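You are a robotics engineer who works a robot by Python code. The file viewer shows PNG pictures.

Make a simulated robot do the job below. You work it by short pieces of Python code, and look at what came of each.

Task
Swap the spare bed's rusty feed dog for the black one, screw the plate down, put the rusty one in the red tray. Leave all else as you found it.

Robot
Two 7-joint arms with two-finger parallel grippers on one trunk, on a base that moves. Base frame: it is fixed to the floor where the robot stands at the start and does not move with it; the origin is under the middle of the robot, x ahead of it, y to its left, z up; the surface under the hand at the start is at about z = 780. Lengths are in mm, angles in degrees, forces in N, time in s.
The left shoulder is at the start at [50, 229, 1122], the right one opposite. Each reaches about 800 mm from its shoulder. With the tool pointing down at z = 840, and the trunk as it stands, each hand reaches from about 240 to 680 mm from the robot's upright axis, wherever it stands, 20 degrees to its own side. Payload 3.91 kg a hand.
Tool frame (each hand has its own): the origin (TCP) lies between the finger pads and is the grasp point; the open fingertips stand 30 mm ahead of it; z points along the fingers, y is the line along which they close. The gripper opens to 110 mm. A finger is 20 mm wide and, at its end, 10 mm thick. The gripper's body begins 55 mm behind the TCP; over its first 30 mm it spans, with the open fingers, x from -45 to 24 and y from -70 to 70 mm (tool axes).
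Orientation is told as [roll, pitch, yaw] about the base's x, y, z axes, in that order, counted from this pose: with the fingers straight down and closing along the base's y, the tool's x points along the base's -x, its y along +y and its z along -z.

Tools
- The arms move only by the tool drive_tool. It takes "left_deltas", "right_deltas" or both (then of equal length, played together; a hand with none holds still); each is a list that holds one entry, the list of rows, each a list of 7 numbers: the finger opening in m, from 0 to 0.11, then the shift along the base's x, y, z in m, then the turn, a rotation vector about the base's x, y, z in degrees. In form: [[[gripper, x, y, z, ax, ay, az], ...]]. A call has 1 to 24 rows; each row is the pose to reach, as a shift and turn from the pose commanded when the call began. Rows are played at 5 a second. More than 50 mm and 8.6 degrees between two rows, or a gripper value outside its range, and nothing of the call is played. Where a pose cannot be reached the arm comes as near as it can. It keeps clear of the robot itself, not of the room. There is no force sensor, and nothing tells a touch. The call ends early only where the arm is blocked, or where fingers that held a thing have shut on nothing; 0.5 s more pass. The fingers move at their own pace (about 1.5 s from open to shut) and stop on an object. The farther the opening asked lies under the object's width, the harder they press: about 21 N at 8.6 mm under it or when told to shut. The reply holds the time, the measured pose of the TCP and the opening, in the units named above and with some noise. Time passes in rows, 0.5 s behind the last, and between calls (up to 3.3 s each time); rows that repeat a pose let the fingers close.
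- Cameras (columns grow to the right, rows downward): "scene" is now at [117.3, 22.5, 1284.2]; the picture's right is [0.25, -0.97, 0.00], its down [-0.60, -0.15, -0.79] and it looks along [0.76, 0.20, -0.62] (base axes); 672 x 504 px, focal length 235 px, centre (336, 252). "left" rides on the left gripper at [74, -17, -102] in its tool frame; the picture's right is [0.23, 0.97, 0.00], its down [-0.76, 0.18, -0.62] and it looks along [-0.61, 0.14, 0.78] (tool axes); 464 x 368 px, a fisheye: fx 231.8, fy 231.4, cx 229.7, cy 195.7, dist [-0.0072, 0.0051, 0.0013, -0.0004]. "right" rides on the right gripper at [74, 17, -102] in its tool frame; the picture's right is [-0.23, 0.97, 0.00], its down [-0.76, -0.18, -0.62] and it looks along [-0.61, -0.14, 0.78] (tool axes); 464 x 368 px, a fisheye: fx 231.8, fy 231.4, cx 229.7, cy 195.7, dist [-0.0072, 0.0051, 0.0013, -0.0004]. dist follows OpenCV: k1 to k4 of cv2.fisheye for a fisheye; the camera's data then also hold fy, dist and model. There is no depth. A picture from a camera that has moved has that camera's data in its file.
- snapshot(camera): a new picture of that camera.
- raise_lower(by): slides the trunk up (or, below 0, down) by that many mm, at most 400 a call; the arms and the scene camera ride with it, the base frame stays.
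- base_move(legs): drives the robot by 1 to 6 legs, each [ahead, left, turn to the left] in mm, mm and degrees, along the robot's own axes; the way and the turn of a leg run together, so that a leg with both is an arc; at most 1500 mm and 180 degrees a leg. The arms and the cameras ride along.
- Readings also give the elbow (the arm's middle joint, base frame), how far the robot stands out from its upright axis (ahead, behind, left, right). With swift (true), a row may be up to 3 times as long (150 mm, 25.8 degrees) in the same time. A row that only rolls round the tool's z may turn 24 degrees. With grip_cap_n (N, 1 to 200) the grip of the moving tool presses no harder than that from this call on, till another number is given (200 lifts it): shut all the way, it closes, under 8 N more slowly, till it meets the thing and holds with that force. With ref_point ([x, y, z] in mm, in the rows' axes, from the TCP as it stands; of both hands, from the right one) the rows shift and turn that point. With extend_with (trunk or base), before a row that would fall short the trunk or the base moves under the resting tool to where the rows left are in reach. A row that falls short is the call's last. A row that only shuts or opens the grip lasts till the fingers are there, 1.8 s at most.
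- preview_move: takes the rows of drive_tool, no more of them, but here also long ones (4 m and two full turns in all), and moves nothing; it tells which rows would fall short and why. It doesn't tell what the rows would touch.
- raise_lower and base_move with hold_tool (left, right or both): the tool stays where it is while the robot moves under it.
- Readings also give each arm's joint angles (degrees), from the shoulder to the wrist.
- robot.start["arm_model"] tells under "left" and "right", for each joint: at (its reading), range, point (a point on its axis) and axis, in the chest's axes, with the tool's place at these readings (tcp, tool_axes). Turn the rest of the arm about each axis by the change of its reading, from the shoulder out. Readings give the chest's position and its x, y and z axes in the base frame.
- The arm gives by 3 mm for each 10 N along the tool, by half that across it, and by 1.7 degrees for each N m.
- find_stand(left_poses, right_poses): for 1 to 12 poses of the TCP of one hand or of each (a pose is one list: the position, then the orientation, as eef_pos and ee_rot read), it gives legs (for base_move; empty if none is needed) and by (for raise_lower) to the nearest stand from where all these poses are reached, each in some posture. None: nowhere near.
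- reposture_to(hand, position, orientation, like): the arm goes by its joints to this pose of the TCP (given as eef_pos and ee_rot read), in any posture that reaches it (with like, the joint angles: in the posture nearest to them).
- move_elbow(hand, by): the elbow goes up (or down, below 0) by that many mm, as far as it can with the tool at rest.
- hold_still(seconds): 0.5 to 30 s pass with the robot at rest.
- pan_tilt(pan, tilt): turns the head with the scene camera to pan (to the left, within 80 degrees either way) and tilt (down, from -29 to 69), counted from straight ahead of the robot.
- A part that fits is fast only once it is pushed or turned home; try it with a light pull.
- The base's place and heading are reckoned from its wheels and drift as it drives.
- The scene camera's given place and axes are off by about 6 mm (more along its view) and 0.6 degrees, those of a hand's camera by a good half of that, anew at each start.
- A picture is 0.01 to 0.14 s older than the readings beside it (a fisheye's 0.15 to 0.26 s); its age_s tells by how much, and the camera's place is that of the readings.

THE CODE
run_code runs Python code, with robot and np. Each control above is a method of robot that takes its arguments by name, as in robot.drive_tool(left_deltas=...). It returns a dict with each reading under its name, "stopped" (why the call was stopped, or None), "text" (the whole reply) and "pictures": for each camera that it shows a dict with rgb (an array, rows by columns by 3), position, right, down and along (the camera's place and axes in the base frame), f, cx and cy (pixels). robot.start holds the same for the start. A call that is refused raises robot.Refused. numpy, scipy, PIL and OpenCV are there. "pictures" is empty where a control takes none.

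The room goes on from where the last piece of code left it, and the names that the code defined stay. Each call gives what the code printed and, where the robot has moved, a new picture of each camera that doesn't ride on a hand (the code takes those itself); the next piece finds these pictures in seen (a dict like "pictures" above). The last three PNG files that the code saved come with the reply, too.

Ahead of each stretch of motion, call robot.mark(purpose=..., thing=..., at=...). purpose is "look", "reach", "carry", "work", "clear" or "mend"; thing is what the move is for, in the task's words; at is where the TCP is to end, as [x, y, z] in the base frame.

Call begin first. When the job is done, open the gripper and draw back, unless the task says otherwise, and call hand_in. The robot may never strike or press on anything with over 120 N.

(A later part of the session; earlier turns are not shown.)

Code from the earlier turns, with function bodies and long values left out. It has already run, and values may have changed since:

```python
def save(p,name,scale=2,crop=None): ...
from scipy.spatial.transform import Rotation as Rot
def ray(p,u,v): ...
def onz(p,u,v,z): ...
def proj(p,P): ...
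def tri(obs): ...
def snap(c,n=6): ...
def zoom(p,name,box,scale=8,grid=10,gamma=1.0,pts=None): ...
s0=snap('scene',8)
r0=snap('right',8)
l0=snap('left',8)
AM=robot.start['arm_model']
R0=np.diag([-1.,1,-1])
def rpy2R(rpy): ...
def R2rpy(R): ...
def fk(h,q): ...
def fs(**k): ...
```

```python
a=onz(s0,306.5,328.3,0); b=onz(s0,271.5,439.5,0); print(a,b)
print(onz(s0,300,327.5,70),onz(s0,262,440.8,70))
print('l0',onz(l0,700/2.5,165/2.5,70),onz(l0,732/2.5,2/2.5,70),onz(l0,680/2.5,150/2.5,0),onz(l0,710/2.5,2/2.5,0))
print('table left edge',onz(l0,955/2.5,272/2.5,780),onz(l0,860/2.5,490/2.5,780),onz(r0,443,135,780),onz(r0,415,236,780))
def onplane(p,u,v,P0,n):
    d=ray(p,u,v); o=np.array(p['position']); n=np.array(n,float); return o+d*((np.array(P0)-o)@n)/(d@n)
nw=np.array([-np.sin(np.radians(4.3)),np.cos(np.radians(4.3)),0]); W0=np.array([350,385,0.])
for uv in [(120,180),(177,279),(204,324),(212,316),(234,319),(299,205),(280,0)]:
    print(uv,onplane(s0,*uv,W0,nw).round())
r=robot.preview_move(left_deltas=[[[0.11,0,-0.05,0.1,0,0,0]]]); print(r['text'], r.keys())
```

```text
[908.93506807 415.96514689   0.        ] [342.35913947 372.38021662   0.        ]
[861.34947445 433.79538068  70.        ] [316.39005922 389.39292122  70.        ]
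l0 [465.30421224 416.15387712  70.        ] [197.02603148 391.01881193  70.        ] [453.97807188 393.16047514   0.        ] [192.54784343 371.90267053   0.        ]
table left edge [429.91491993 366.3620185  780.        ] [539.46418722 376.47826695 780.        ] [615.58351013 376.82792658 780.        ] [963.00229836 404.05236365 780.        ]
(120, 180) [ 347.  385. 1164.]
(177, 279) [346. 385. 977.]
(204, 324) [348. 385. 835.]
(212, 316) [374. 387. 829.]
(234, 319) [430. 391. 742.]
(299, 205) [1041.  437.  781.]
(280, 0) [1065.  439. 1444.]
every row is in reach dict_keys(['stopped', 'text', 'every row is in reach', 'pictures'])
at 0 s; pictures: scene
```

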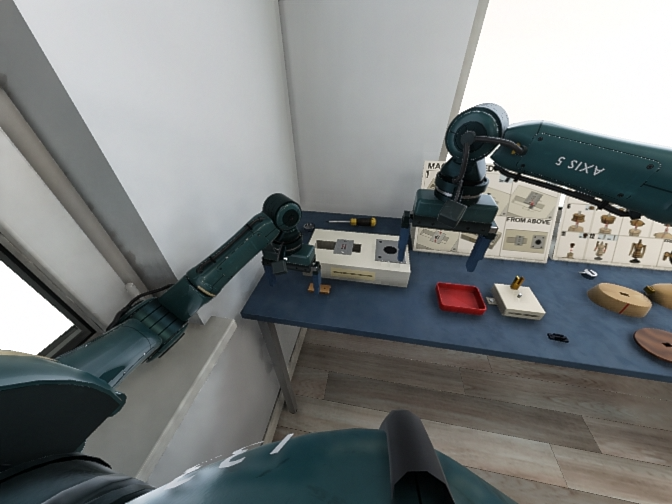

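```python
from scipy.optimize import least_squares
RNG=np.array(AM['left']['range'])
def Rz(a): return Rot.from_euler('z',a,degrees=True).as_matrix()
def wfk(h,q,st):
    P,R,pts,ax=fk(h,q); C=Rz(st[2]); o=np.array([st[0],st[1],st[3]])
    return C@P+o, C@R, pts@C.T+o
def ik(h,P,R,st,q0,w=0.02):
    def f(q):
        p,r,_=wfk(h,q,st)
        return np.r_[p-P,Rot.from_matrix(r@R.T).as_rotvec()*200,(q-q0)*w]
    s=least_squares(f,np.clip(q0,RNG[:,0]+.1,RNG[:,1]-.1),bounds=(RNG[:,0],RNG[:,1]),max_nfev=60)
    return s.x,np.linalg.norm(s.fun[:6])
def wallc(p): return 392+0.08*(p[0]-350)-p[1]
rng=np.random.default_rng(0)
def sols(h,P,R,st,n=14):
    out=[]
    for i in range(n):
        q0=RNG[:,0]+(RNG[:,1]-RNG[:,0])*rng.uniform(.15,.85,7)
        q,e=ik(h,np.array(P,float),R,st,q0,0.01)
        if e<1: out.append((q,wfk(h,q,st)[2]))
    return out
import time
t=time.time()
for st in [(295,-130,35,1240)]:
    for h,P,rpy in [('left',[735,150,1025],[0,0,0]),('left',[680,150,1025],[0,0,0]),('left',[556,200,980],[0,0,0]),('right',[942,145,812],[-25,0,100]),('right',[942,145,812],[25,0,-80]),('right',[709,148,860],[0,0,5]),('right',[552,-408,812],[0,0,-90]),('right',[552,-408,812],[0,0,90]),('right',[621,-204,830],[0,0,5])]:
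        print(h,P,rpy,rpy2R(rpy)[:,2].round(2))
        for q,pts in sorted(sols(h,P,rpy2R(rpy),st,10),key=lambda s:s[1][3][2]):
            print('   ',q.round(),pts[3].round(),'wall',round(wallc(pts[3])))
print(time.time()-t)
```

```text
left [735, 150, 1025] [0, 0, 0] [ 0.  0. -1.]
    [  61.   -7.  -45.   65.   39. -114.   13.] [ 460.  203. 1106.] wall 198
    [  68.   -1.  -58.   65.   55. -108.   20.] [ 457.  234. 1135.] wall 167
    [  74.    2.  -68.   66. -114.  102. -157.] [ 457.  250. 1162.] wall 150
    [  86.    4.  -88.   66.  -94.   90. -154.] [ 457.  266. 1218.] wall 135
    [  93.    4.  -99.   66.  -84.   83. -154.] [ 459.  264. 1251.] wall 137
    [ 101.    1. -114.   65.  111.  -74.   24.] [ 463.  251. 1292.] wall 150
left [680, 150, 1025] [0, 0, 0] [ 0.  0. -1.]
    [  61.    5.  -54.   84.   54. -115.   26.] [ 424.  256. 1099.] wall 142
    [  64.    7.  -59.   84.   59. -112.   28.] [ 423.  267. 1113.] wall 130
    [  69.   10.  -66.   84.   66. -106.   31.] [ 422.  283. 1138.] wall 115
    [  91.   14.  -96.   84.  -89.   85. -145.] [ 424.  306. 1243.] wall 92
    [  98.   12. -106.   84.  -80.   77. -146.] [ 427.  299. 1280.] wall 99
left [556, 200, 980] [0, 0, 0] [ 0.  0. -1.]
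    [  46.   28.  -50.  112.   57. -115.   28.] [ 304.  314. 1053.] wall 74
right [942, 145, 812] [-25, 0, 100] [ 0.42  0.07 -0.91]
right [942, 145, 812] [25, 0, -80] [ 0.42  0.07 -0.91]
right [709, 148, 860] [0, 0, 5] [ 0.  0. -1.]
    [  37.   -9.  -32.   66.   13. -102.   64.] [ 597. -128. 1008.] wall 539
    [  38.   -8.  -34.   66.   15. -101.   65.] [ 602. -130. 1010.] wall 542
    [ 44.  -1. -47.  66.  30. -98.  73.] [ 638. -143. 1026.] wall 558
    [ 70.   8. -94.  66.  74. -76.  91.] [ 718. -141. 1130.] wall 563
    [  75.    7. -104.   66.   82.  -70.   92.] [ 722. -133. 1155.] wall 555
    [  83.    4. -117.   66.  -85.   62.  -88.] [ 722. -117. 1191.] wall 539
    [  84.    3. -120.   66.  -82.   60.  -88.] [ 720. -113. 1198.] wall 535
    [  88.    1. -128.   66.  -74.   55.  -89.] [ 714. -101. 1219.] wall 522
right [552, -408, 812] [0, 0, -90] [ 0.  0. -1.]
    [ 37. -23. 124. 133. -19. -94.   1.] [ 542. -108.  999.] wall 515
    [-38. -22.  54. 133.  19. -94.  71.] [ 270. -305. 1001.] wall 690
    [ 46. -16. 132. 133. -24. -90. -10.] [ 596. -111. 1020.] wall 523
    [-64.   7.  32. 133.  32. -76. 108.] [ 276. -484. 1093.] wall 870
    [ -66.   10.   30.  133. -147.   74.  -70.] [ 282. -496. 1101.] wall 882
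    [ -16.   96.  -75.  133.   -1.  -37. -142.] [ 653. -538. 1254.] wall 954
right [552, -408, 812] [0, 0, 90] [ 0.  0. -1.]
    [ 60.  -1. 144. 133. 150.  80. -29.] [ 684. -147. 1069.] wall 565
    [-63.   5.  33. 133.  32. -77. -75.] [ 270. -472. 1084.] wall 857
    [ 63.   4. 147. 133. 148.  77. -34.] [ 706. -164. 1086.] wall 584
    [  63.  102. -147.  133.   11.  -38.   16.] [ 595. -572. 1250.] wall 983
    [-32.  97. -60. 133.  -3. -37.  41.] [ 661. -531. 1253.] wall 948
    [-28.  97. -63. 133.  -3. -37.  40.] [ 659. -533. 1253.] wall 949
    [-19.  97. -72. 133.  -2. -37.  38.] [ 655. -536. 1254.] wall 953
    [-17.  96. -74. 133.  -1. -37.  38.] [ 653. -537. 1254.] wall 954
right [621, -204, 830] [0, 0, 5] [ 0.  0. -1.]
    [ -24.   29.  -11.  133.   22. -100.   57.] [ 475. -464.  984.] wall 866
    [-23.  34. -14. 133.  24. -99.  62.] [ 496. -476.  993.] wall 879
    [  7.  64. -55. 133.  39. -79.  93.] [ 647. -495. 1092.] wall 910
    [  7.  64. -55. 133.  39. -79.  93.] [ 648. -494. 1093.] wall 910
    [ 45.  68. -97. 133.  42. -69. 105.] [ 704. -465. 1143.] wall 885
    [  53.   67. -106.  133.   42.  -66.  108.] [ 714. -457. 1154.] wall 878
    [  63.   66. -117.  133. -138.   64.  -68.] [ 726. -444. 1167.] wall 866
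4.551976442337036
at 0 s; pictures: none, as the robot has not moved
```

```python
fs(right_poses=[[942,145,812,0,0,100]],left_poses=[[735,150,1000,0,0,0],[560,184,980,0,0,0]])
fs(right_poses=[[930,100,850,0,0,100]],left_poses=[[715,110,950,0,0,0]])
fs(right_poses=[[942,145,850,0,0,100]],left_poses=[[680,110,950,0,0,0]])
st=(298,-110,46,1122)
for h,P,rpy in [('right',[942,145,812],[0,0,101]),('right',[942,145,812],[0,0,-79]),('left',[590,150,900],[0,0,46])]:
    print(h,P,rpy,'toolx',rpy2R(rpy)[:,0].round(2))
    for q,pts in sorted(sols(h,P,rpy2R(rpy),st,12),key=lambda s:s[1][3][2]):
        print('   ',q.round(),pts[3].round(),'wall',round(wallc(pts[3])))
```

```text
legs: None
by: None
legs: None
by: None
legs: None
by: None
right [942, 145, 812] [0, 0, 101] toolx [ 0.19 -0.98  0.  ]
    [ 62.   2.  14.  33. -12. -95. -64.] [704. -38. 996.] wall 459
    [  63.   11.  -18.   33. -159.   94.  126.] [730. -68. 999.] wall 491
    [ 64.  13. -28.  33.  31. -93. -52.] [ 738.  -75. 1004.] wall 498
    [  70.   20.  -61.   33. -118.   86.  135.] [ 759.  -92. 1031.] wall 516
    [ 74.  21. -76.  33.  75. -82. -44.] [ 765.  -93. 1047.] wall 519
    [ 75.  22. -80.  33.  79. -81. -44.] [ 766.  -93. 1051.] wall 519
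    [  81.   22. -101.   33.  -83.   76.  137.] [ 769.  -90. 1074.] wall 516
right [942, 145, 812] [0, 0, -79] toolx [-0.19  0.98  0.  ]
    [ 62.   7.  -5.  33.   8. -95. 122.] [720. -57. 995.] wall 479
    [ 63.  -1.  22.  33. -20. -94. 114.] [699. -31. 998.] wall 451
    [ 63.  11. -19.  33.  22. -94. 126.] [731. -69. 999.] wall 491
    [ 66.  -5.  41.  33. -39. -92. 109.] [ 687.  -14. 1010.] wall 433
    [ 67.  -6.  45.  33. -43. -91. 108.] [ 685.  -11. 1013.] wall 430
    [ 67.  17. -44.  33.  46. -90. 132.] [ 749.  -85. 1016.] wall 509
    [ 68.  -7.  50.  33. 133.  90. -73.] [ 683.   -8. 1017.] wall 426
    [  69.   19.  -57.   33. -122.   87.  -46.] [ 757.  -90. 1027.] wall 515
    [ 78. -11.  88.  33.  96.  80. -78.] [ 679.   11. 1057.] wall 407
    [ 78.  22. -88.  33.  86. -79. 137.] [ 768.  -93. 1060.] wall 518
left [590, 150, 900] [0, 0, 46] toolx [-0.69 -0.72  0.  ]
    [  59.    5.  -63.   99.   60. -115.   79.] [350. 287. 972.] wall 105
    [  59.    5.  -63.   99.   60. -115.   79.] [350. 287. 972.] wall 105
    [  59.    5.  -63.   99.   60. -115.   79.] [350. 287. 972.] wall 105
    [  99.    9. -105.   99.   97.  -75.   87.] [ 358.  327. 1164.] wall 66
    [ 102.    8. -108.   99.  -81.   72.  -93.] [ 360.  323. 1178.] wall 70
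at 0 s; pictures: scene
```

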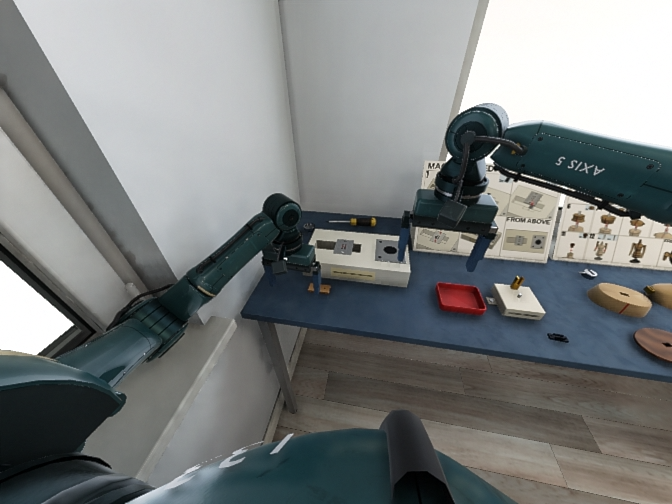

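```python
def probe(st,reach=600):
    C=Rz(st[2]); o=np.array([st[0],st[1],0])
    L=C@np.array([reach,229,1000])+o; R_=C@np.array([reach,-229,1000])+o
    r=robot.find_stand(left_poses=[list(L)+[0,0,st[2]]],right_poses=[list(R_)+[0,0,st[2]]])
    print(st,L.round(),R_.round(),r['legs'],r['by'])
for st in [(225,-150,30),(300,-150,30),(300,-75,30),(300,-225,30),(300,-300,60),(300,-225,60),(300,-150,0),(300,-75,-30),(300,0,-30),(375,-150,0),(375,-300,0),(300,-225,45)]:
    probe(st,635)
for rch in [620,640,650,660,670]: probe((0,0,0),rch)
```

```text
(225, -150, 30) [ 660.  366. 1000.] [ 889.  -31. 1000.] [[300.0, 0.0, 0.0], [0.0, 0.0, 15.0]] 0.0
(300, -150, 30) [ 735.  366. 1000.] [ 964.  -31. 1000.] None None
(300, -75, 30) [ 735.  441. 1000.] [ 964.   44. 1000.] None None
(300, -225, 30) [ 735.  291. 1000.] [ 964. -106. 1000.] [[300.0, 0.0, 0.0], [0.0, 0.0, 15.0]] 0.0
(300, -300, 60) [ 419.  364. 1000.] [ 816.  135. 1000.] [[225.0, 0.0, 0.0], [0.0, 0.0, 60.0]] 0.0
(300, -225, 60) [ 419.  439. 1000.] [ 816.  210. 1000.] [[225.0, 0.0, 0.0], [0.0, 0.0, 60.0]] 0.0
(300, -150, 0) [ 935.   79. 1000.] [ 935. -379. 1000.] None None
(300, -75, -30) [ 964. -194. 1000.] [ 735. -591. 1000.] [[300.0, -375.0, 0.0], [0.0, 0.0, -15.0]] 0.0
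(300, 0, -30) [ 964. -119. 1000.] [ 735. -516. 1000.] [[300.0, -300.0, 0.0], [0.0, 0.0, -15.0]] 0.0
(375, -150, 0) [1010.   79. 1000.] [1010. -379. 1000.] None None
(375, -300, 0) [1010.  -71. 1000.] [1010. -529. 1000.] None None
(300, -225, 45) [ 587.  386. 1000.] [ 911.   62. 1000.] [[300.0, 0.0, 0.0], [0.0, 0.0, 15.0]] 0.0
(0, 0, 0) [ 620.  229. 1000.] [ 620. -229. 1000.] [[150.0, 0.0, 0.0]] 0.0
(0, 0, 0) [ 640.  229. 1000.] [ 640. -229. 1000.] [[150.0, 0.0, 0.0]] 0.0
(0, 0, 0) [ 650.  229. 1000.] [ 650. -229. 1000.] [[150.0, 0.0, 0.0]] 0.0
(0, 0, 0) [ 660.  229. 1000.] [ 660. -229. 1000.] [[150.0, 0.0, 0.0]] 0.0
(0, 0, 0) [ 670.  229. 1000.] [ 670. -229. 1000.] [[150.0, 0.0, 0.0]] 0.0
at 0 s; pictures: scene
```

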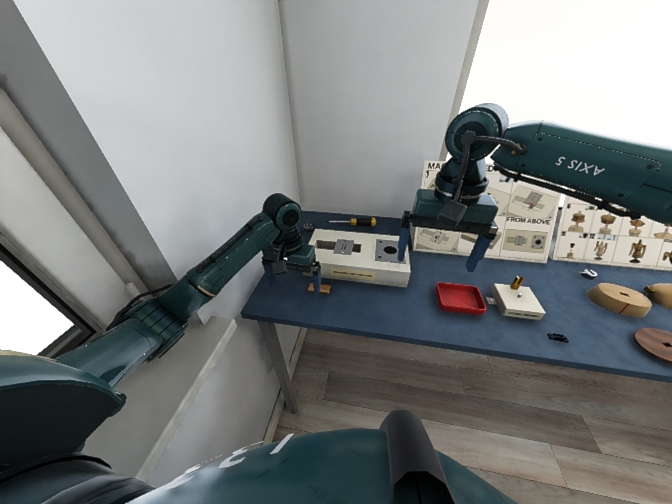

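```python
for rch in [500,520,540,560,580]: probe((0,0,0),rch)
for st in [(300,-150,30),(300,-75,30),(300,-75,45),(300,-150,45),(300,0,45),(300,0,30),(300,-150,60),(300,-75,60),(300,-300,45),(300,-450,45)]:
    probe(st,530)
```

```text
(0, 0, 0) [ 500.  229. 1000.] [ 500. -229. 1000.] [] 0.0
(0, 0, 0) [ 520.  229. 1000.] [ 520. -229. 1000.] [] 0.0
(0, 0, 0) [ 540.  229. 1000.] [ 540. -229. 1000.] [[75.0, 0.0, 0.0]] 0.0
(0, 0, 0) [ 560.  229. 1000.] [ 560. -229. 1000.] [[75.0, 0.0, 0.0]] 0.0
(0, 0, 0) [ 580.  229. 1000.] [ 580. -229. 1000.] [[75.0, 0.0, 0.0]] 0.0
(300, -150, 30) [ 644.  313. 1000.] [ 873.  -83. 1000.] [[300.0, 0.0, 0.0], [0.0, 0.0, 15.0]] 0.0
(300, -75, 30) [ 644.  388. 1000.] [ 873.   -8. 1000.] [[300.0, 0.0, 0.0], [0.0, 0.0, 15.0]] 0.0
(300, -75, 45) [ 513.  462. 1000.] [ 837.  138. 1000.] [[300.0, 0.0, 0.0], [0.0, 0.0, 15.0]] 0.0
(300, -150, 45) [ 513.  387. 1000.] [ 837.   63. 1000.] [[300.0, 0.0, 0.0], [0.0, 0.0, 15.0]] 0.0
(300, 0, 45) [ 513.  537. 1000.] [ 837.  213. 1000.] None None
(300, 0, 30) [ 644.  463. 1000.] [ 873.   67. 1000.] [[300.0, 0.0, 0.0], [0.0, 0.0, 15.0]] 0.0
(300, -150, 60) [ 367.  423. 1000.] [ 763.  194. 1000.] [[150.0, 0.0, 0.0], [0.0, 0.0, 60.0]] 0.0
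(300, -75, 60) [ 367.  498. 1000.] [ 763.  269. 1000.] [[225.0, 0.0, 0.0], [0.0, 0.0, 60.0]] 0.0
(300, -300, 45) [ 513.  237. 1000.] [ 837.  -87. 1000.] [[300.0, 0.0, 0.0], [0.0, 0.0, 15.0]] 0.0
(300, -450, 45) [ 513.   87. 1000.] [ 837. -237. 1000.] [[300.0, 0.0, 0.0]] 0.0
at 0 s; pictures: scene
```

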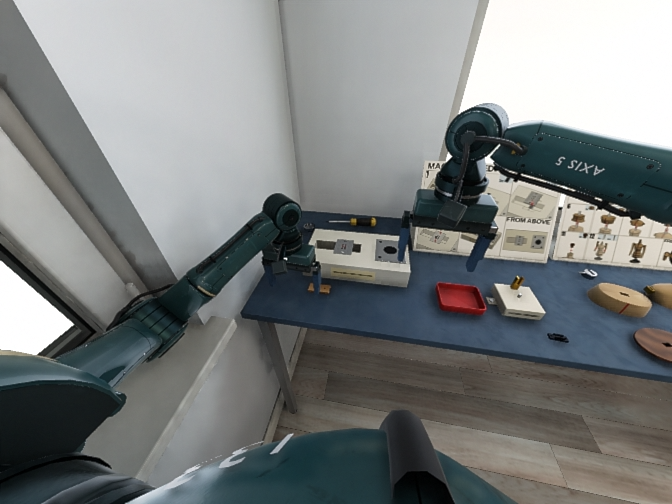

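```python
def probe2(st,a=400,b=520,z=1000):
    C=Rz(st[2]); o=np.array([st[0],st[1],0])
    Ls=[list(C@np.array(p)+o)+[0,0,st[2]] for p in [(510,229,z),(a,b,z),(60,680,z)]]
    Rs=[list(C@np.array(p)+o)+[0,0,st[2]] for p in [(510,-229,z),(a,-b,z),(60,-680,z)]]
    r=robot.find_stand(left_poses=Ls,right_poses=Rs)
    print(st,r['legs'],r['by'])
for st in [(0,0,0),(150,-150,45),(225,-150,45),(225,-75,45),(300,-150,0),(300,-150,15),(300,-150,30),(300,-150,45),(300,-75,30),(300,-75,45),(300,0,45),(300,-150,60),(375,-150,0),(375,-375,0)]:
    probe2(st)
```

```text
(0, 0, 0) [] 0.0
(150, -150, 45) [[150.0, -75.0, 0.0], [0.0, 0.0, 30.0]] 0.0
(225, -150, 45) [[225.0, -75.0, 0.0], [0.0, 0.0, 30.0]] 0.0
(225, -75, 45) [[225.0, 0.0, 0.0], [0.0, 0.0, 30.0]] 0.0
(300, -150, 0) [[300.0, -150.0, 0.0]] 0.0
(300, -150, 15) [[300.0, -150.0, 0.0], [0.0, 0.0, 15.0]] 0.0
(300, -150, 30) [[300.0, -150.0, 0.0], [0.0, 0.0, 15.0]] 0.0
(300, -150, 45) [[300.0, -75.0, 0.0], [0.0, 0.0, 15.0]] 0.0
(300, -75, 30) [[300.0, -75.0, 0.0], [0.0, 0.0, 15.0]] 0.0
(300, -75, 45) [[300.0, 0.0, 0.0], [0.0, 0.0, 15.0]] 0.0
(300, 0, 45) [[225.0, 0.0, 0.0], [0.0, 0.0, 30.0]] 0.0
(300, -150, 60) [[225.0, -75.0, 0.0], [0.0, 0.0, 60.0]] 0.0
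(375, -150, 0) [[300.0, -150.0, 0.0]] 0.0
(375, -375, 0) [[300.0, -375.0, 0.0]] 0.0
at 0 s; pictures: scene
```

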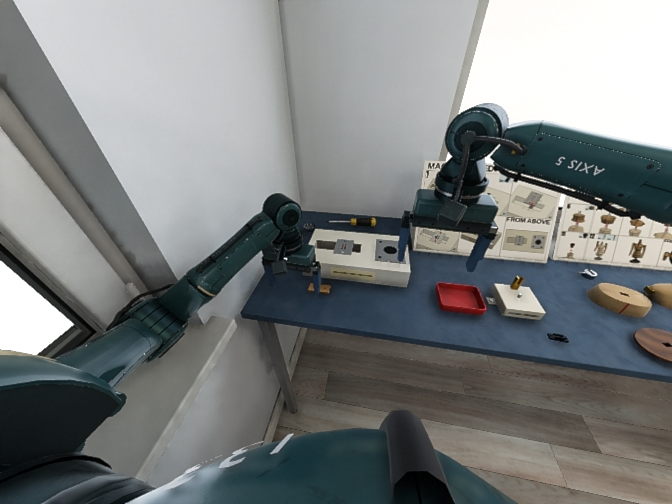

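```python
print(robot.snapshot(camera='left')['text'])
robot.mark(purpose="reach",thing="screwdriver",at=[942,145,812])
r=robot.base_move(legs=[[0,-150,0]]); print(r['text'])
s1=snap('scene',8); r1=snap('right',6); l1=snap('left',6)
zoom(s1,'a.png',(365,135,525,265),8)
save(r1,'b.png',2.5)
```

```text
taken
time: 1.9
left_eef_pos: [489.2, 75.4, 872.1]
left_ee_rot: [0.1, 0.0, 0.0]
left_finger_gap: 109.9
left_joint angles: [46.1, 31.0, -35.2, 94.2, 51.3, -115.2, 35.9]
left_elbow: [258.5, 227.7, 946.6]
right_eef_pos: [475.0, -225.9, 1031.2]
right_ee_rot: [0.1, 0.1, -0.2]
right_finger_gap: 110.1
right_joint angles: [100.4, 23.9, -86.5, 88.9, -80.5, 97.8, -113.9]
right_elbow: [334.5, -486.3, 1175.1]
trunk travel left (down, up): [-342.0, 161.0]
robot x, y, heading: [-1.4, -152.1, 0.1]
stands out: [538.0, 295.0, 452.0, 397.0]
chest position: [0.1, -152.5, 1123.2]
chest axes: [[1.0, -0.0007, 0.0], [0.0007, 1.0, 0.0003], [0.0, -0.0003, 1.0]]
head pan, tilt: [14.4, 38.1]
at 2 s; pictures: scene, a.png, b.png
```

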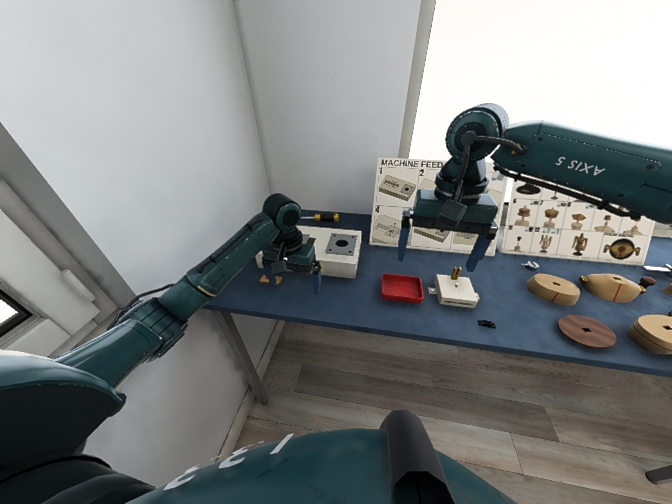

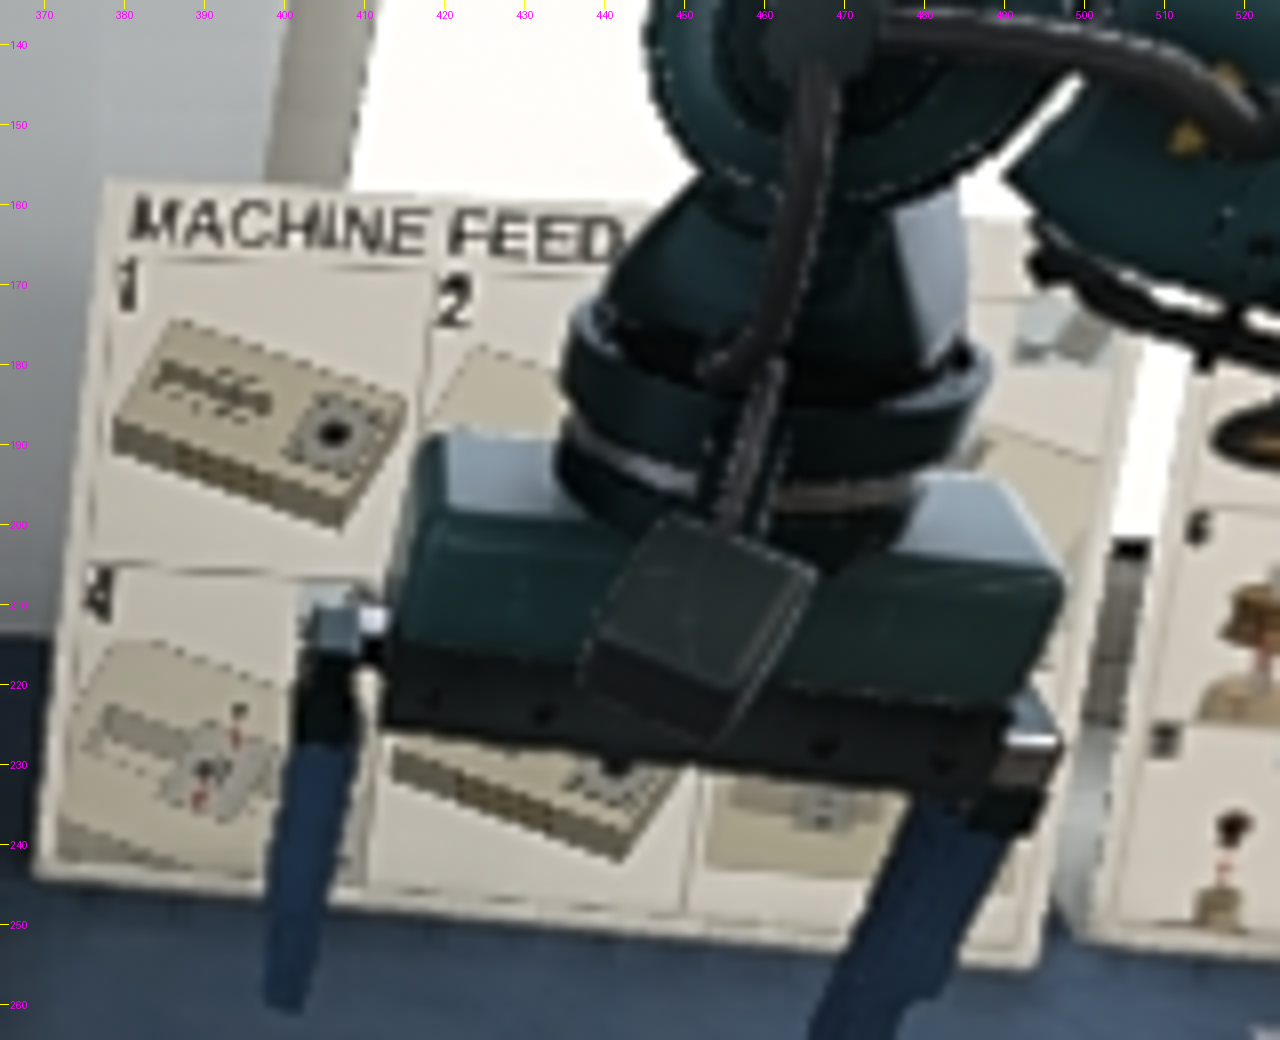

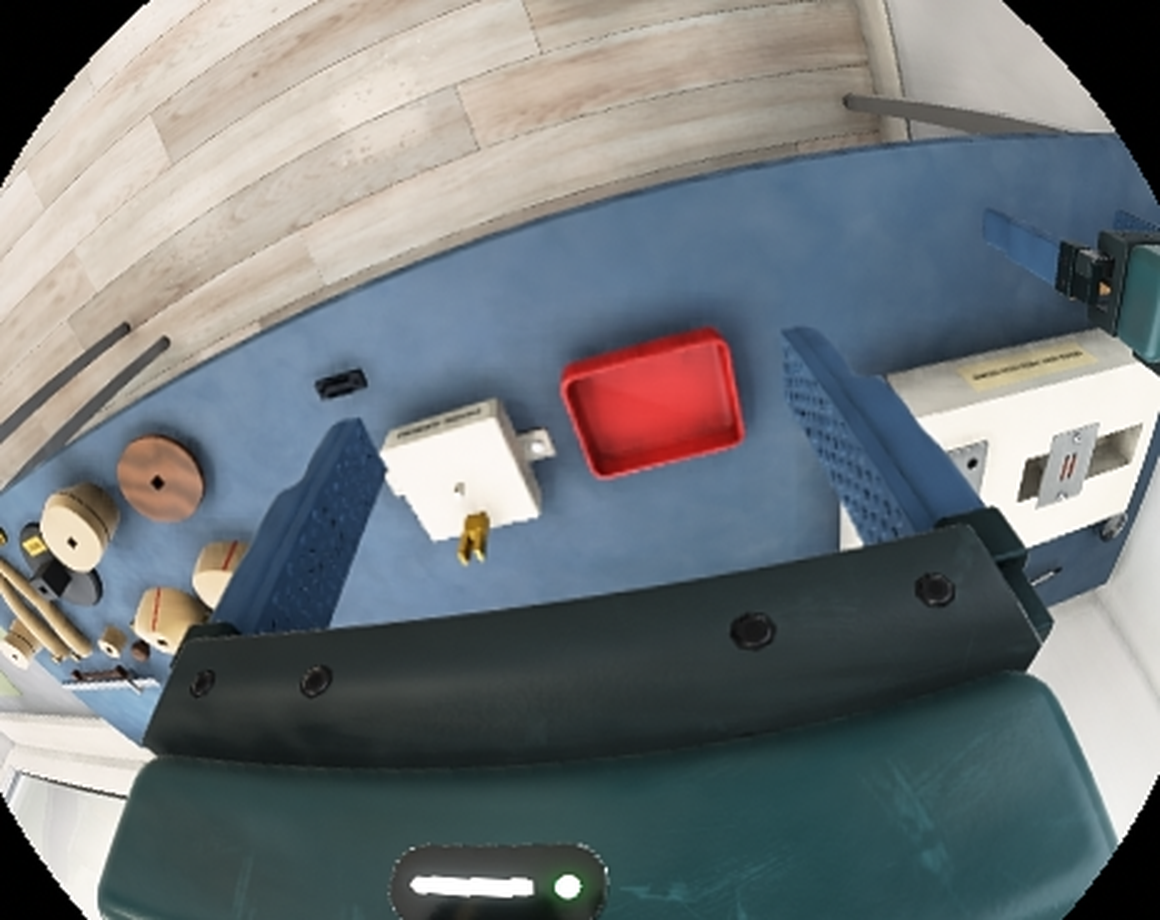

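```python
for c in ['left','right','scene']:
    ps=[robot.snapshot(camera=c) for _ in range(6)]
    print(ps[0].keys())
    for p in ps: print(p['pictures'][c]['position'],p['pictures'][c]['along'],p['pictures'][c]['right'])
    a=np.array([p['pictures'][c]['rgb'] for p in ps]).astype(float); print(a.std(0).mean())
zoom(r1,'a.png',(370,120,464,260),9)
zoom(r1,'b.png',(115,135,165,175),20,gamma=0.6)
```

```text
dict_keys(['stopped', 'text', 'taken', 'pictures'])
[417.2  58.8 976.5] [ 0.6069  0.1438 -0.7816] [-0.2277  0.9737  0.0025]
[417.2  58.8 976.5] [ 0.6069  0.1438 -0.7816] [-0.2277  0.9737  0.0025]
[417.2  58.8 976.5] [ 0.6069  0.1438 -0.7816] [-0.2277  0.9737  0.0025]
[417.2  58.8 976.5] [ 0.6069  0.1438 -0.7816] [-0.2277  0.9737  0.0025]
[417.2  58.8 976.5] [ 0.6069  0.1438 -0.7816] [-0.2277  0.9737  0.0025]
[417.2  58.8 976.5] [ 0.6069  0.1438 -0.7816] [-0.2277  0.9737  0.0025]
3.981180438448632
dict_keys(['stopped', 'text', 'taken', 'pictures'])
[ 399.3 -209.5 1132.2] [ 0.6069 -0.1416 -0.7821] [0.2293 0.9734 0.0018]
[ 399.3 -209.5 1132.2] [ 0.6069 -0.1416 -0.7821] [0.2293 0.9734 0.0018]
[ 399.3 -209.5 1132.2] [ 0.6069 -0.1416 -0.7821] [0.2293 0.9734 0.0018]
[ 399.3 -209.5 1132.2] [ 0.6069 -0.1416 -0.7821] [0.2293 0.9734 0.0018]
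[ 399.3 -209.5 1132.2] [ 0.6069 -0.1416 -0.7821] [0.2293 0.9734 0.0018]
[ 399.3 -209.5 1132.2] [ 0.6069 -0.1416 -0.7821] [0.2293 0.9734 0.0018]
6.491826012206764
dict_keys(['stopped', 'text', 'taken', 'pictures'])
[ 116.8 -130.6 1284.2] [ 0.7628  0.1949 -0.6166] [ 2.473e-01 -9.689e-01 -3.000e-04]
[ 116.8 -130.6 1284.2] [ 0.7628  0.1949 -0.6166] [ 2.473e-01 -9.689e-01 -3.000e-04]
[ 116.8 -130.6 1284.2] [ 0.7628  0.1949 -0.6166] [ 2.473e-01 -9.689e-01 -3.000e-04]
[ 116.8 -130.6 1284.2] [ 0.7628  0.1949 -0.6166] [ 2.473e-01 -9.689e-01 -3.000e-04]
[ 116.8 -130.6 1284.2] [ 0.7628  0.1949 -0.6166] [ 2.473e-01 -9.689e-01 -3.000e-04]
[ 116.8 -130.6 1284.2] [ 0.7628  0.1949 -0.6166] [ 2.473e-01 -9.689e-01 -3.000e-04]
0.6603673994511089
at 2 s; pictures: a.png, b.png
```

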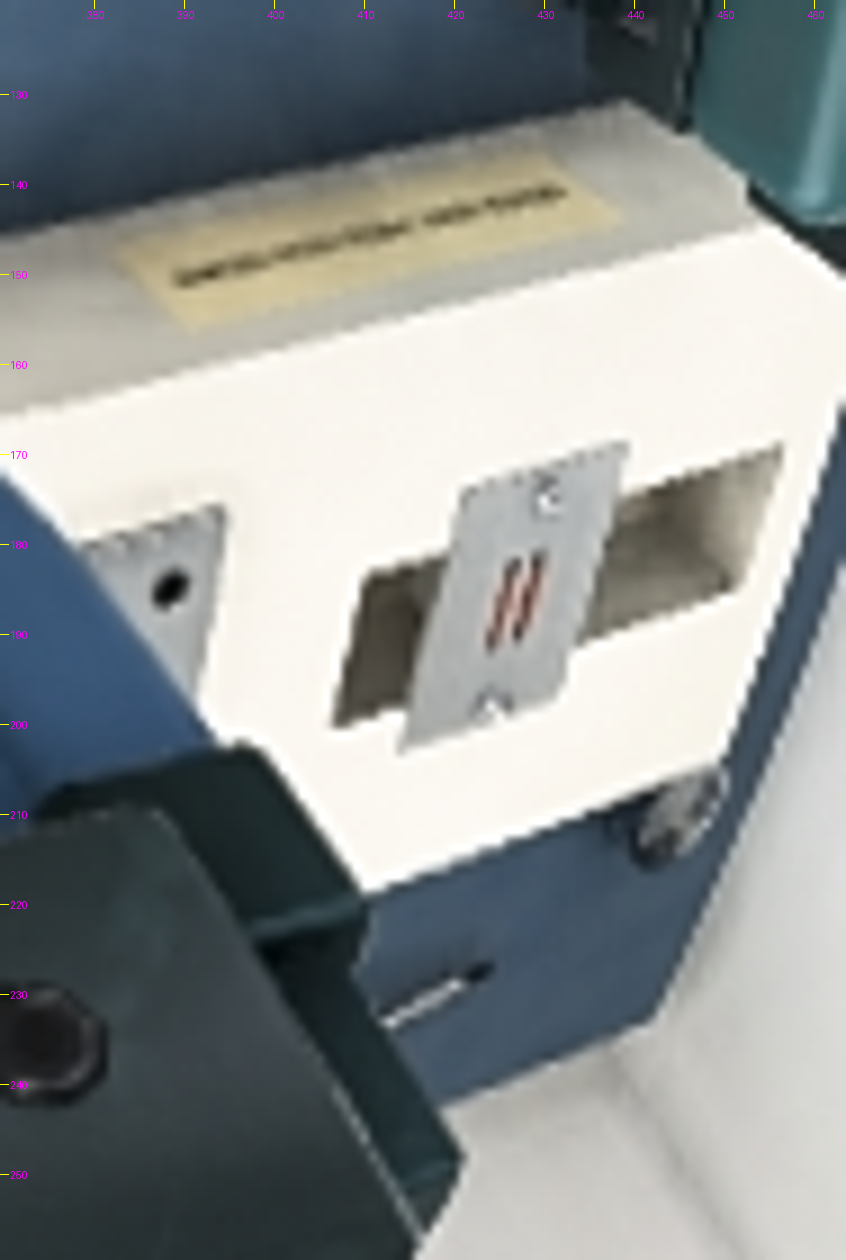

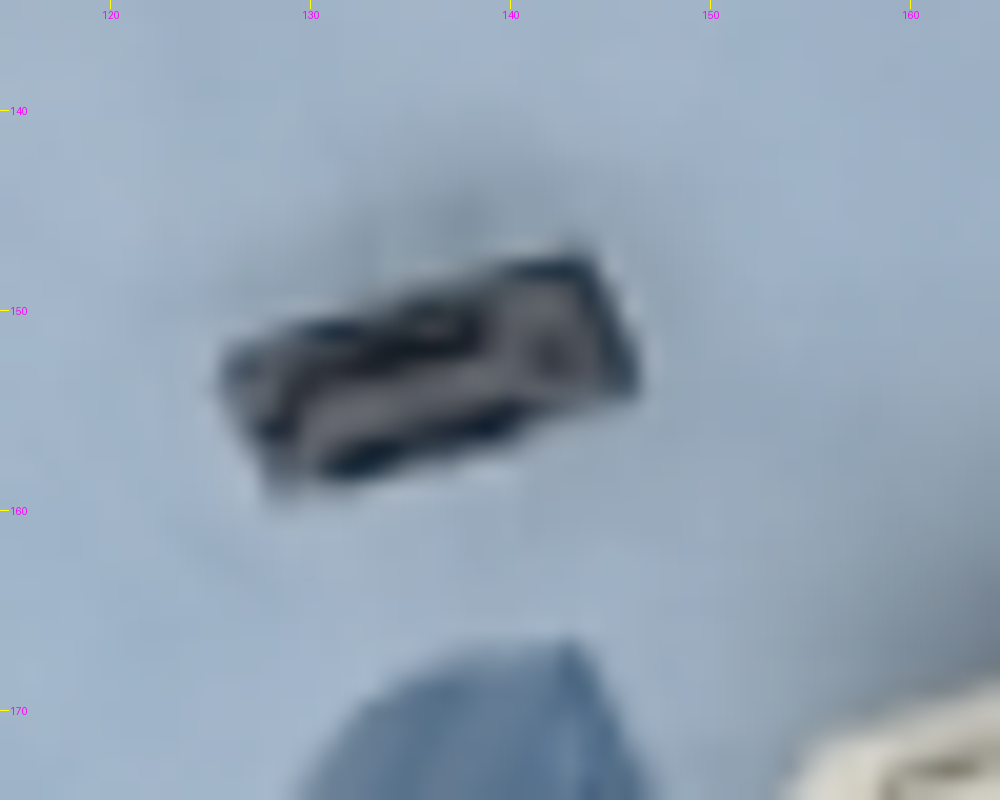

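```python
from scipy.spatial.transform import Slerp
CMD={'left':dict(P=np.array([489.8,76.2,872.]),R=rpy2R([0,0,0]),g=110.),'right':dict(P=np.array([474.5,-225.6,1030.8]),R=rpy2R([0,0,-0.1]),g=110.)}
LOG=[]
def show(r,hs=('left','right')):
    if r.get('stopped'): print('STOPPED',r['stopped'])
    for h in hs:
        print(h,'t',r['time'],'pos',r[h+'_eef_pos'],'cmd',CMD[h]['P'].round(1),'rot',r[h+'_ee_rot'],'cmd',R2rpy(CMD[h]['R']).round(1),'gap',r[h+'_finger_gap'],'q',r[h+'_joint angles'],'elb',r[h+'_elbow'])
def mkrows(h,poses):
    c=CMD[h]
    return [[float(g)/1000]+[float(x) for x in (np.array(P)-c['P'])/1000]+[float(x) for x in Rot.from_matrix(R@c['R'].T).as_rotvec(degrees=True)] for P,R,g in poses]
def play(left=None,right=None,quiet=False,preview=False,**kw):
    global last
    tr={h:t for h,t in (('left',left),('right',right)) if t is not None}
    n=max(len(t) for t in tr.values())
    for h in tr: tr[h]=list(tr[h])+[tr[h][-1]]*(n-len(tr[h]))
    if preview:
        idx=np.unique(np.linspace(0,n-1,min(n,24)).round().astype(int))
        r=robot.preview_move(**{h+'_deltas':[mkrows(h,[t[i] for i in idx])] for h,t in tr.items()}); print(n,'rows:',r['text']); return r
    for i in range(0,n,24):
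        r=robot.drive_tool(**{h+'_deltas':[mkrows(h,t[i:i+24])] for h,t in tr.items()},**kw)
        for h,t in tr.items():
            P,R,g=t[i:i+24][-1]; CMD[h]=dict(P=np.array(P,float),R=np.array(R),g=g)
        last=r; LOG.append(({h:dict(CMD[h]) for h in CMD},{k:v for k,v in r.items() if k!='pictures'}))
        if r.get('stopped'): print(r['text']); break
    if not quiet: show(r,tr.keys())
    return r
def ease(n):
    # trapezoid-like smooth progress
    t=np.arange(1,n+1)/n
    return 0.5*t+0.5*(0.5-0.5*np.cos(np.pi*t))
def seg(a,b,n=None,v=36,w=6.3):
    P0,Ra,g0=a; P1,Rb,g1=b; P0=np.array(P0,float); P1=np.array(P1,float)
    rv=Rot.from_matrix(Rb@Ra.T).as_rotvec()
    if n is None: n=max(1,int(np.ceil(np.linalg.norm(P1-P0)/v)),int(np.ceil(np.degrees(np.linalg.norm(rv))/w)))
    return [(P0+(P1-P0)*s,Rot.from_rotvec(rv*s).as_matrix()@Ra,g1) for s in ease(n)]
def cur(h): c=CMD[h]; return (c['P'].copy(),c['R'].copy(),c['g'])
def to(h,P=None,R=None,g=None,**k):
    a=cur(h)
    if R is not None and np.ndim(R)==1: R=rpy2R(R)
    return seg(a,(a[0] if P is None else P,a[1] if R is None else R,a[2] if g is None else g),**k)
tr=to('right',[400,-483,1015],[0,0,-144]); tl=to('left',[400,-73,900],n=12)
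play(tl,tr,preview=True)
r=play(tl,tr); print(r['pictures'].keys(), r['stands out'])
s2=snap('scene',4); r2=snap('right',10); l2=snap('left',6)
zoom(s2,'a.png',(365,145,515,265),9)
save(r2,'b.png',2.5)
```

```text
23 rows: every row is in reach
left t 6.7 pos [400.7, -72.6, 900.5] cmd [400. -73. 900.] rot [0.0, 0.0, 0.0] cmd [0. 0. 0.] gap 109.9 q [68.5, 28.5, -71.4, 110.0, 74.6, -103.5, 76.6] elb [314.0, 206.6, 1027.7]
right t 6.7 pos [398.8, -484.0, 1013.7] cmd [ 400. -483. 1015.] rot [0.0, 0.2, -144.0] cmd [   0.    0. -144.] gap 110.1 q [106.1, 70.6, -93.4, 112.1, -80.5, 98.7, 6.2] elb [168.9, -665.9, 1153.9]
dict_keys([]) [495.0, 295.0, 424.0, 578.0]
at 7 s; pictures: scene, a.png, b.png
```

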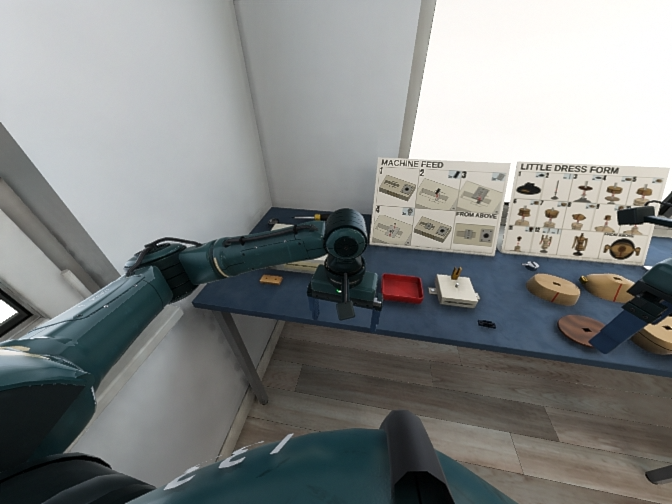

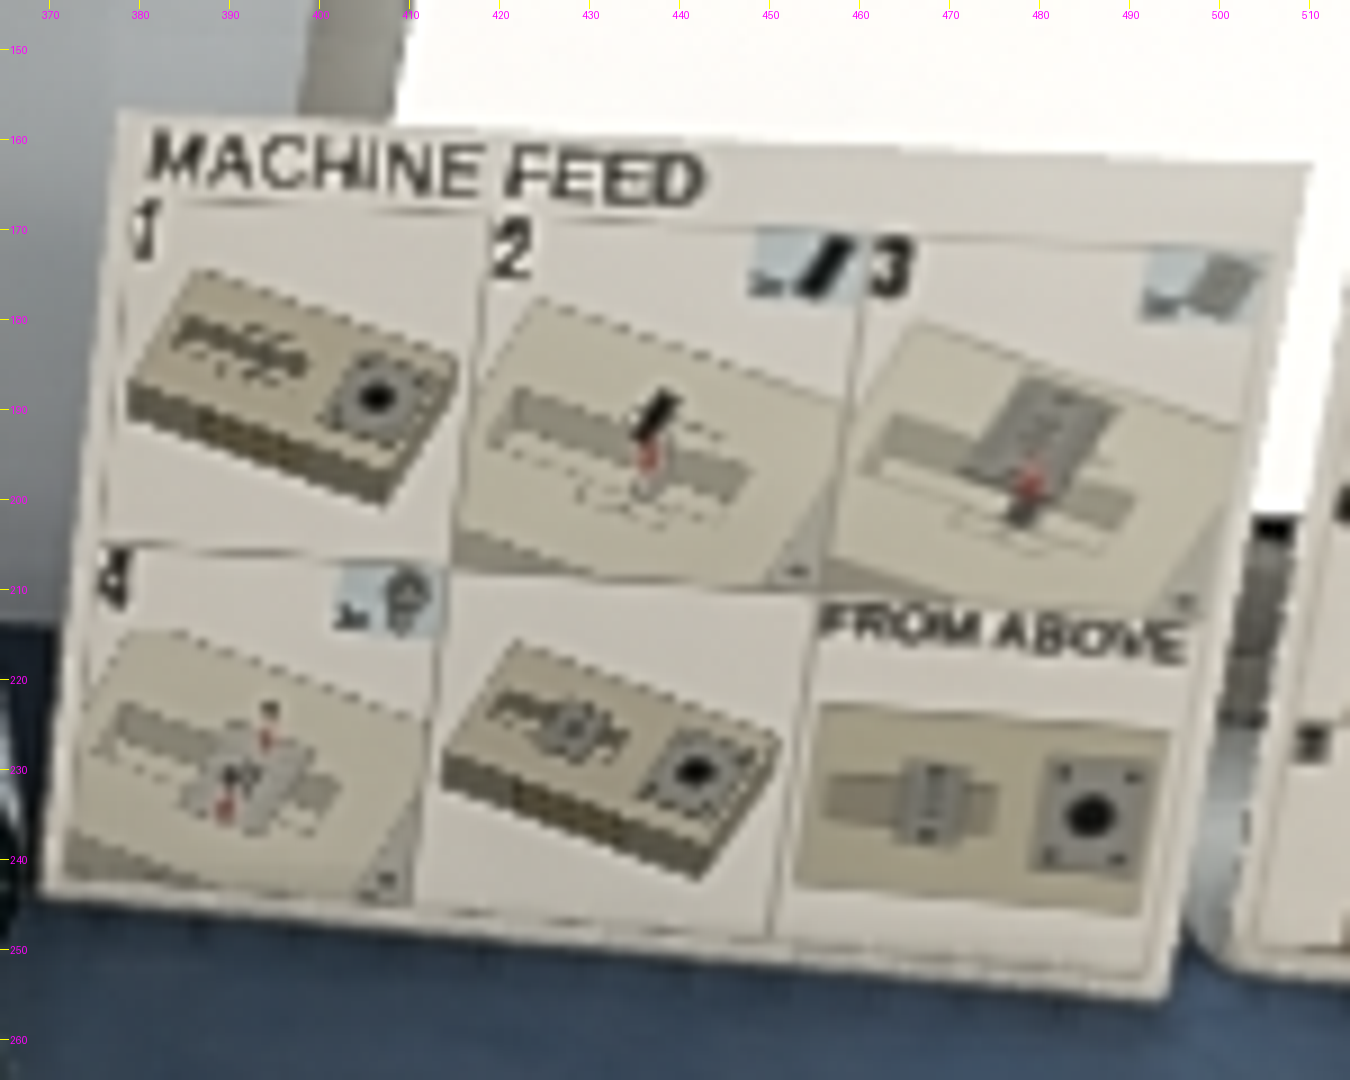

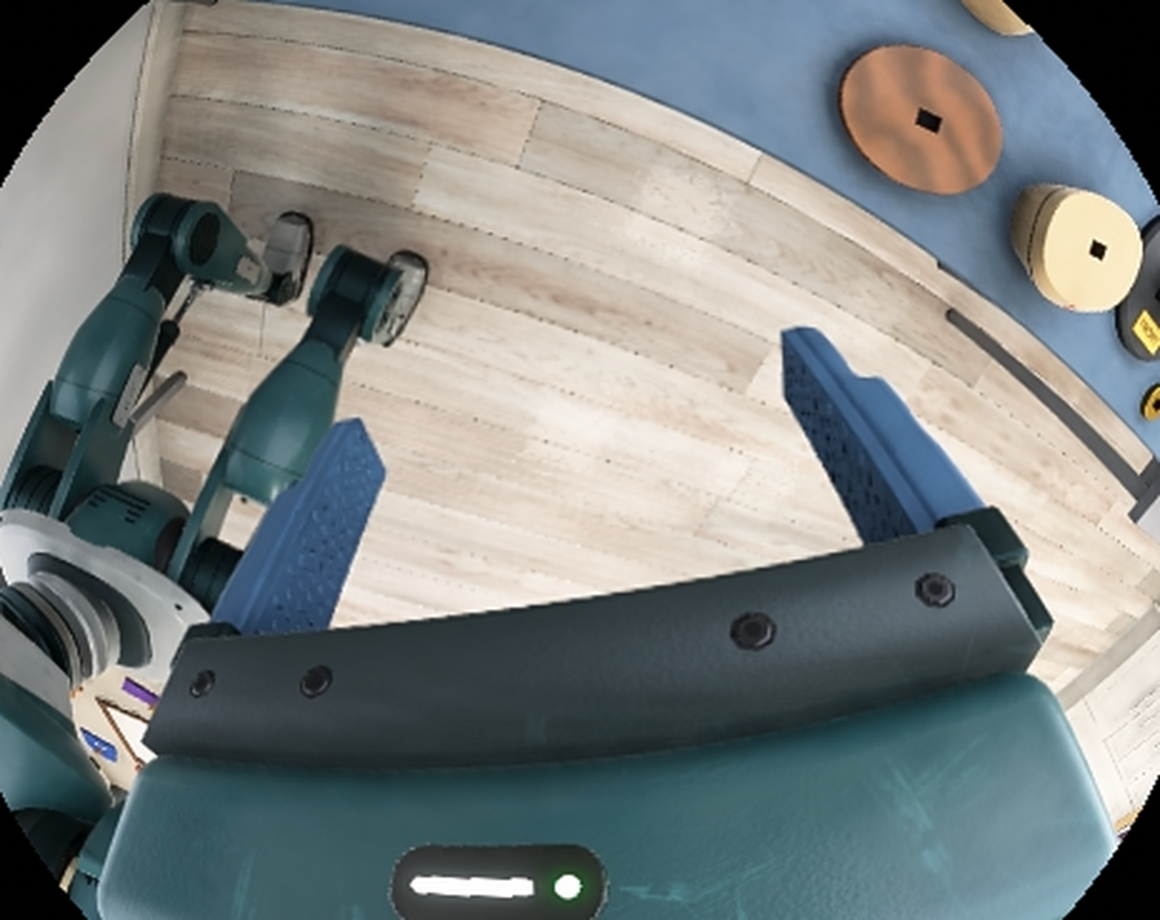

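```python
zoom(r2,'a.png',(0,60,190,330),5,gamma=0.7,grid=20)
for z in [400,450,500,550]: print(z,onz(r2,69,90,z).round(),onz(r2,141,117,z).round())
for uv in [(12,196),(86,227),(95,232),(0,210),(84,248)]:
    print(uv,onplane(r2,*uv,[20,0,0],[1,0,0]).round())
print(onz(r2,100,1,780),onz(r2,300,61,780),onz(r2,420,138,780))
```

```text
400 [163.  37. 400.] [ 139. -268.  400.]
450 [185.   3. 450.] [ 162. -281.  450.]
500 [206. -32. 500.] [ 185. -294.  500.]
550 [227. -66. 550.] [ 208. -307.  550.]
(12, 196) [ 20. -38. 801.]
(86, 227) [  20. -278.  799.]
(95, 232) [  20. -305.  804.]
(0, 210) [ 20. -38. 856.]
(84, 248) [  20. -298.  855.]
[ 478.16627045 -247.93118825  780.        ] [ 485.49381655 -553.79549221  780.        ] [ 503.00943637 -845.79239011  780.        ]
at 7 s; pictures: a.png
```

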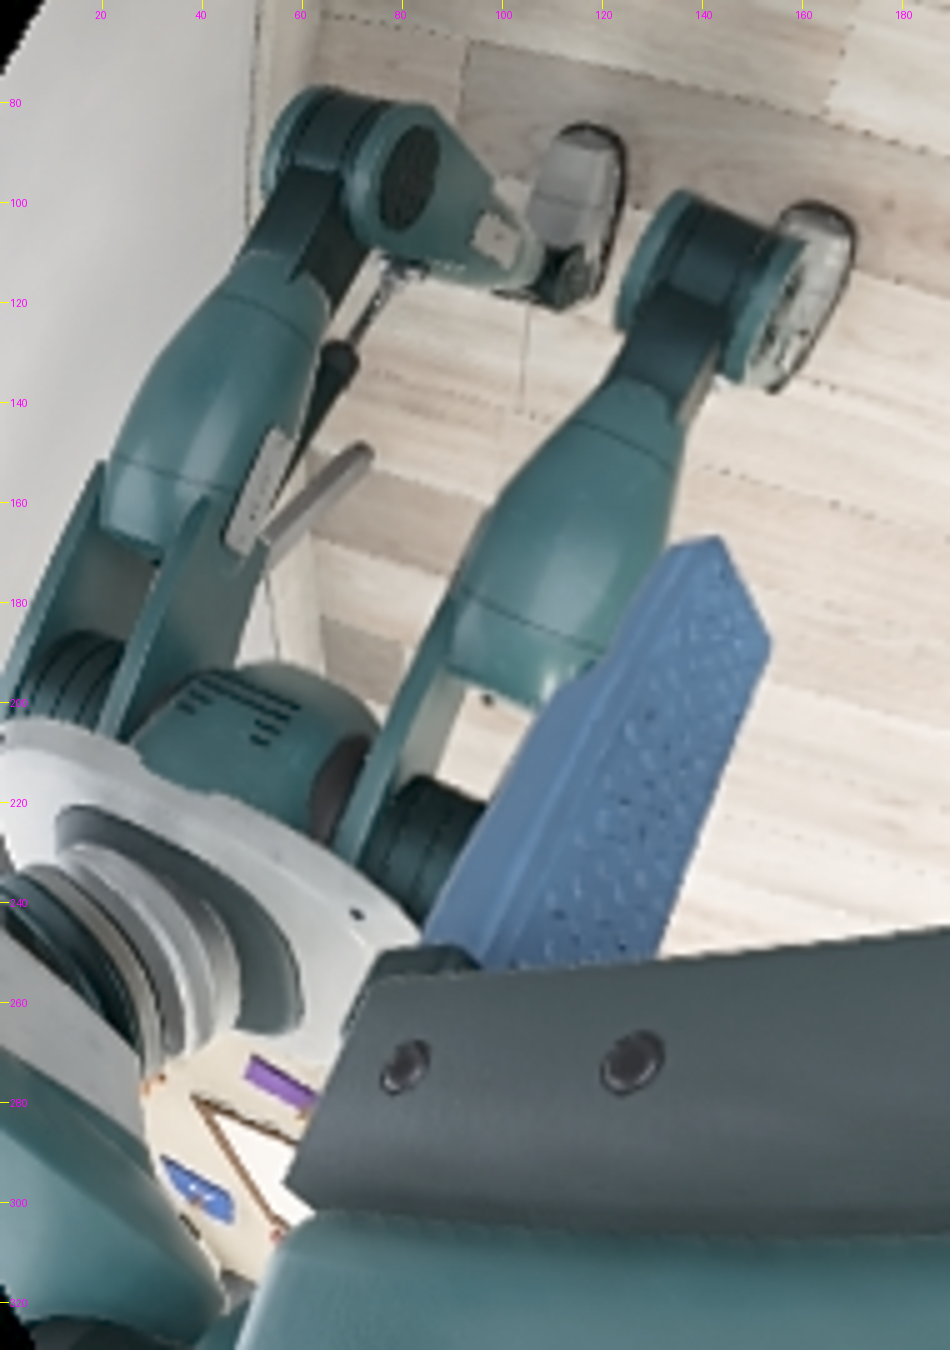

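```python
BASE=np.array([-0.7,-152.7,0.0,1122.5])
def base_from(r):
    x,y,hd=r['robot x, y, heading']; c=r['chest position']; ax=r['chest axes']
    return np.array([(x+2*c[0])/3,(y+2*c[1])/3,np.degrees(np.arctan2(ax[0][1],ax[0][0])),c[2]])
def rebase(nb):
    global BASE
    D=Rz(nb[2]-BASE[2])
    for h in CMD:
        CMD[h]['P']=D@(CMD[h]['P']-BASE[[0,1,3]])+nb[[0,1,3]]; CMD[h]['R']=D@CMD[h]['R']
    BASE=np.array(nb,float)
r=robot.base_move(legs=[[216.4,-146,68]]); print(r['text'])
```

```text
time: 10.1
left_eef_pos: [323.4, 248.5, 900.1]
left_ee_rot: [0.0, 0.1, 68.3]
left_finger_gap: 109.9
left_joint angles: [68.5, 28.5, -71.4, 110.0, 74.6, -103.5, 76.6]
left_elbow: [32.1, 273.3, 1022.7]
right_eef_pos: [702.7, 97.9, 1014.7]
right_ee_rot: [-0.1, 0.1, -75.6]
right_finger_gap: 110.1
right_joint angles: [106.1, 70.5, -93.3, 112.0, -80.5, 98.8, 5.9]
right_elbow: [792.8, -188.8, 1153.2]
trunk travel left (down, up): [-342.0, 161.0]
robot x, y, heading: [251.2, -150.6, 68.3]
stands out: [495.0, 295.0, 425.0, 578.0]
chest position: [248.8, -152.2, 1121.9]
chest axes: [[0.3698, 0.9291, 0.0003], [-0.9291, 0.3698, -0.0001], [-0.0002, -0.0003, 1.0]]
head pan, tilt: [14.4, 38.1]
at 10 s; pictures: scene
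```

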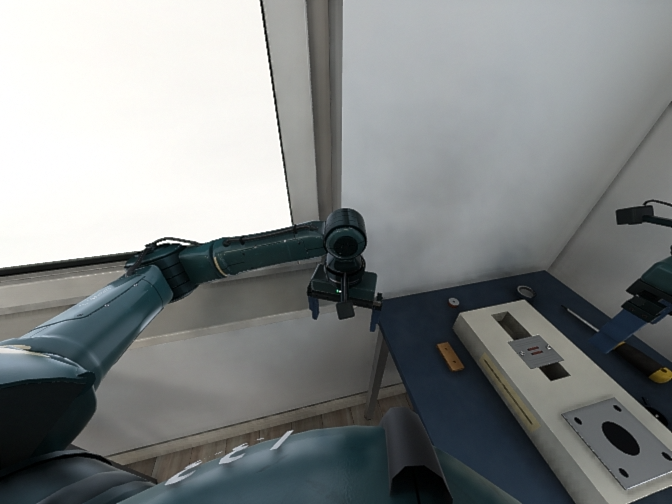

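```python
rebase(base_from(r)); show(r)
s3=snap('scene',4); r3=snap('right',16)
zoom(s3,'a.png',(425,260,672,450),6)
save(r3,'b.png',2.5)
uv=proj(r3,[700,148,835]); print(uv)
zoom(r3,'c.png',(int(uv[0])-60,0,int(uv[0])+60,100),11)
```

```text
left t 10.1 pos [323.4, 248.5, 900.1] cmd [323.7 250.1 899.4] rot [0.0, 0.1, 68.3] cmd [ 0.   0.  68.3] gap 109.9 q [68.5, 28.5, -71.4, 110.0, 74.6, -103.5, 76.6] elb [32.1, 273.3, 1022.7]
right t 10.1 pos [702.7, 97.9, 1014.7] cmd [ 704.7   98.5 1014.4] rot [-0.1, 0.1, -75.6] cmd [  0.    0.  -75.7] gap 110.1 q [106.1, 70.5, -93.3, 112.0, -80.5, 98.8, 5.9] elb [792.8, -188.8, 1153.2]
[226.33820937  60.7985425 ]
at 10 s; pictures: a.png, b.png, c.png
```

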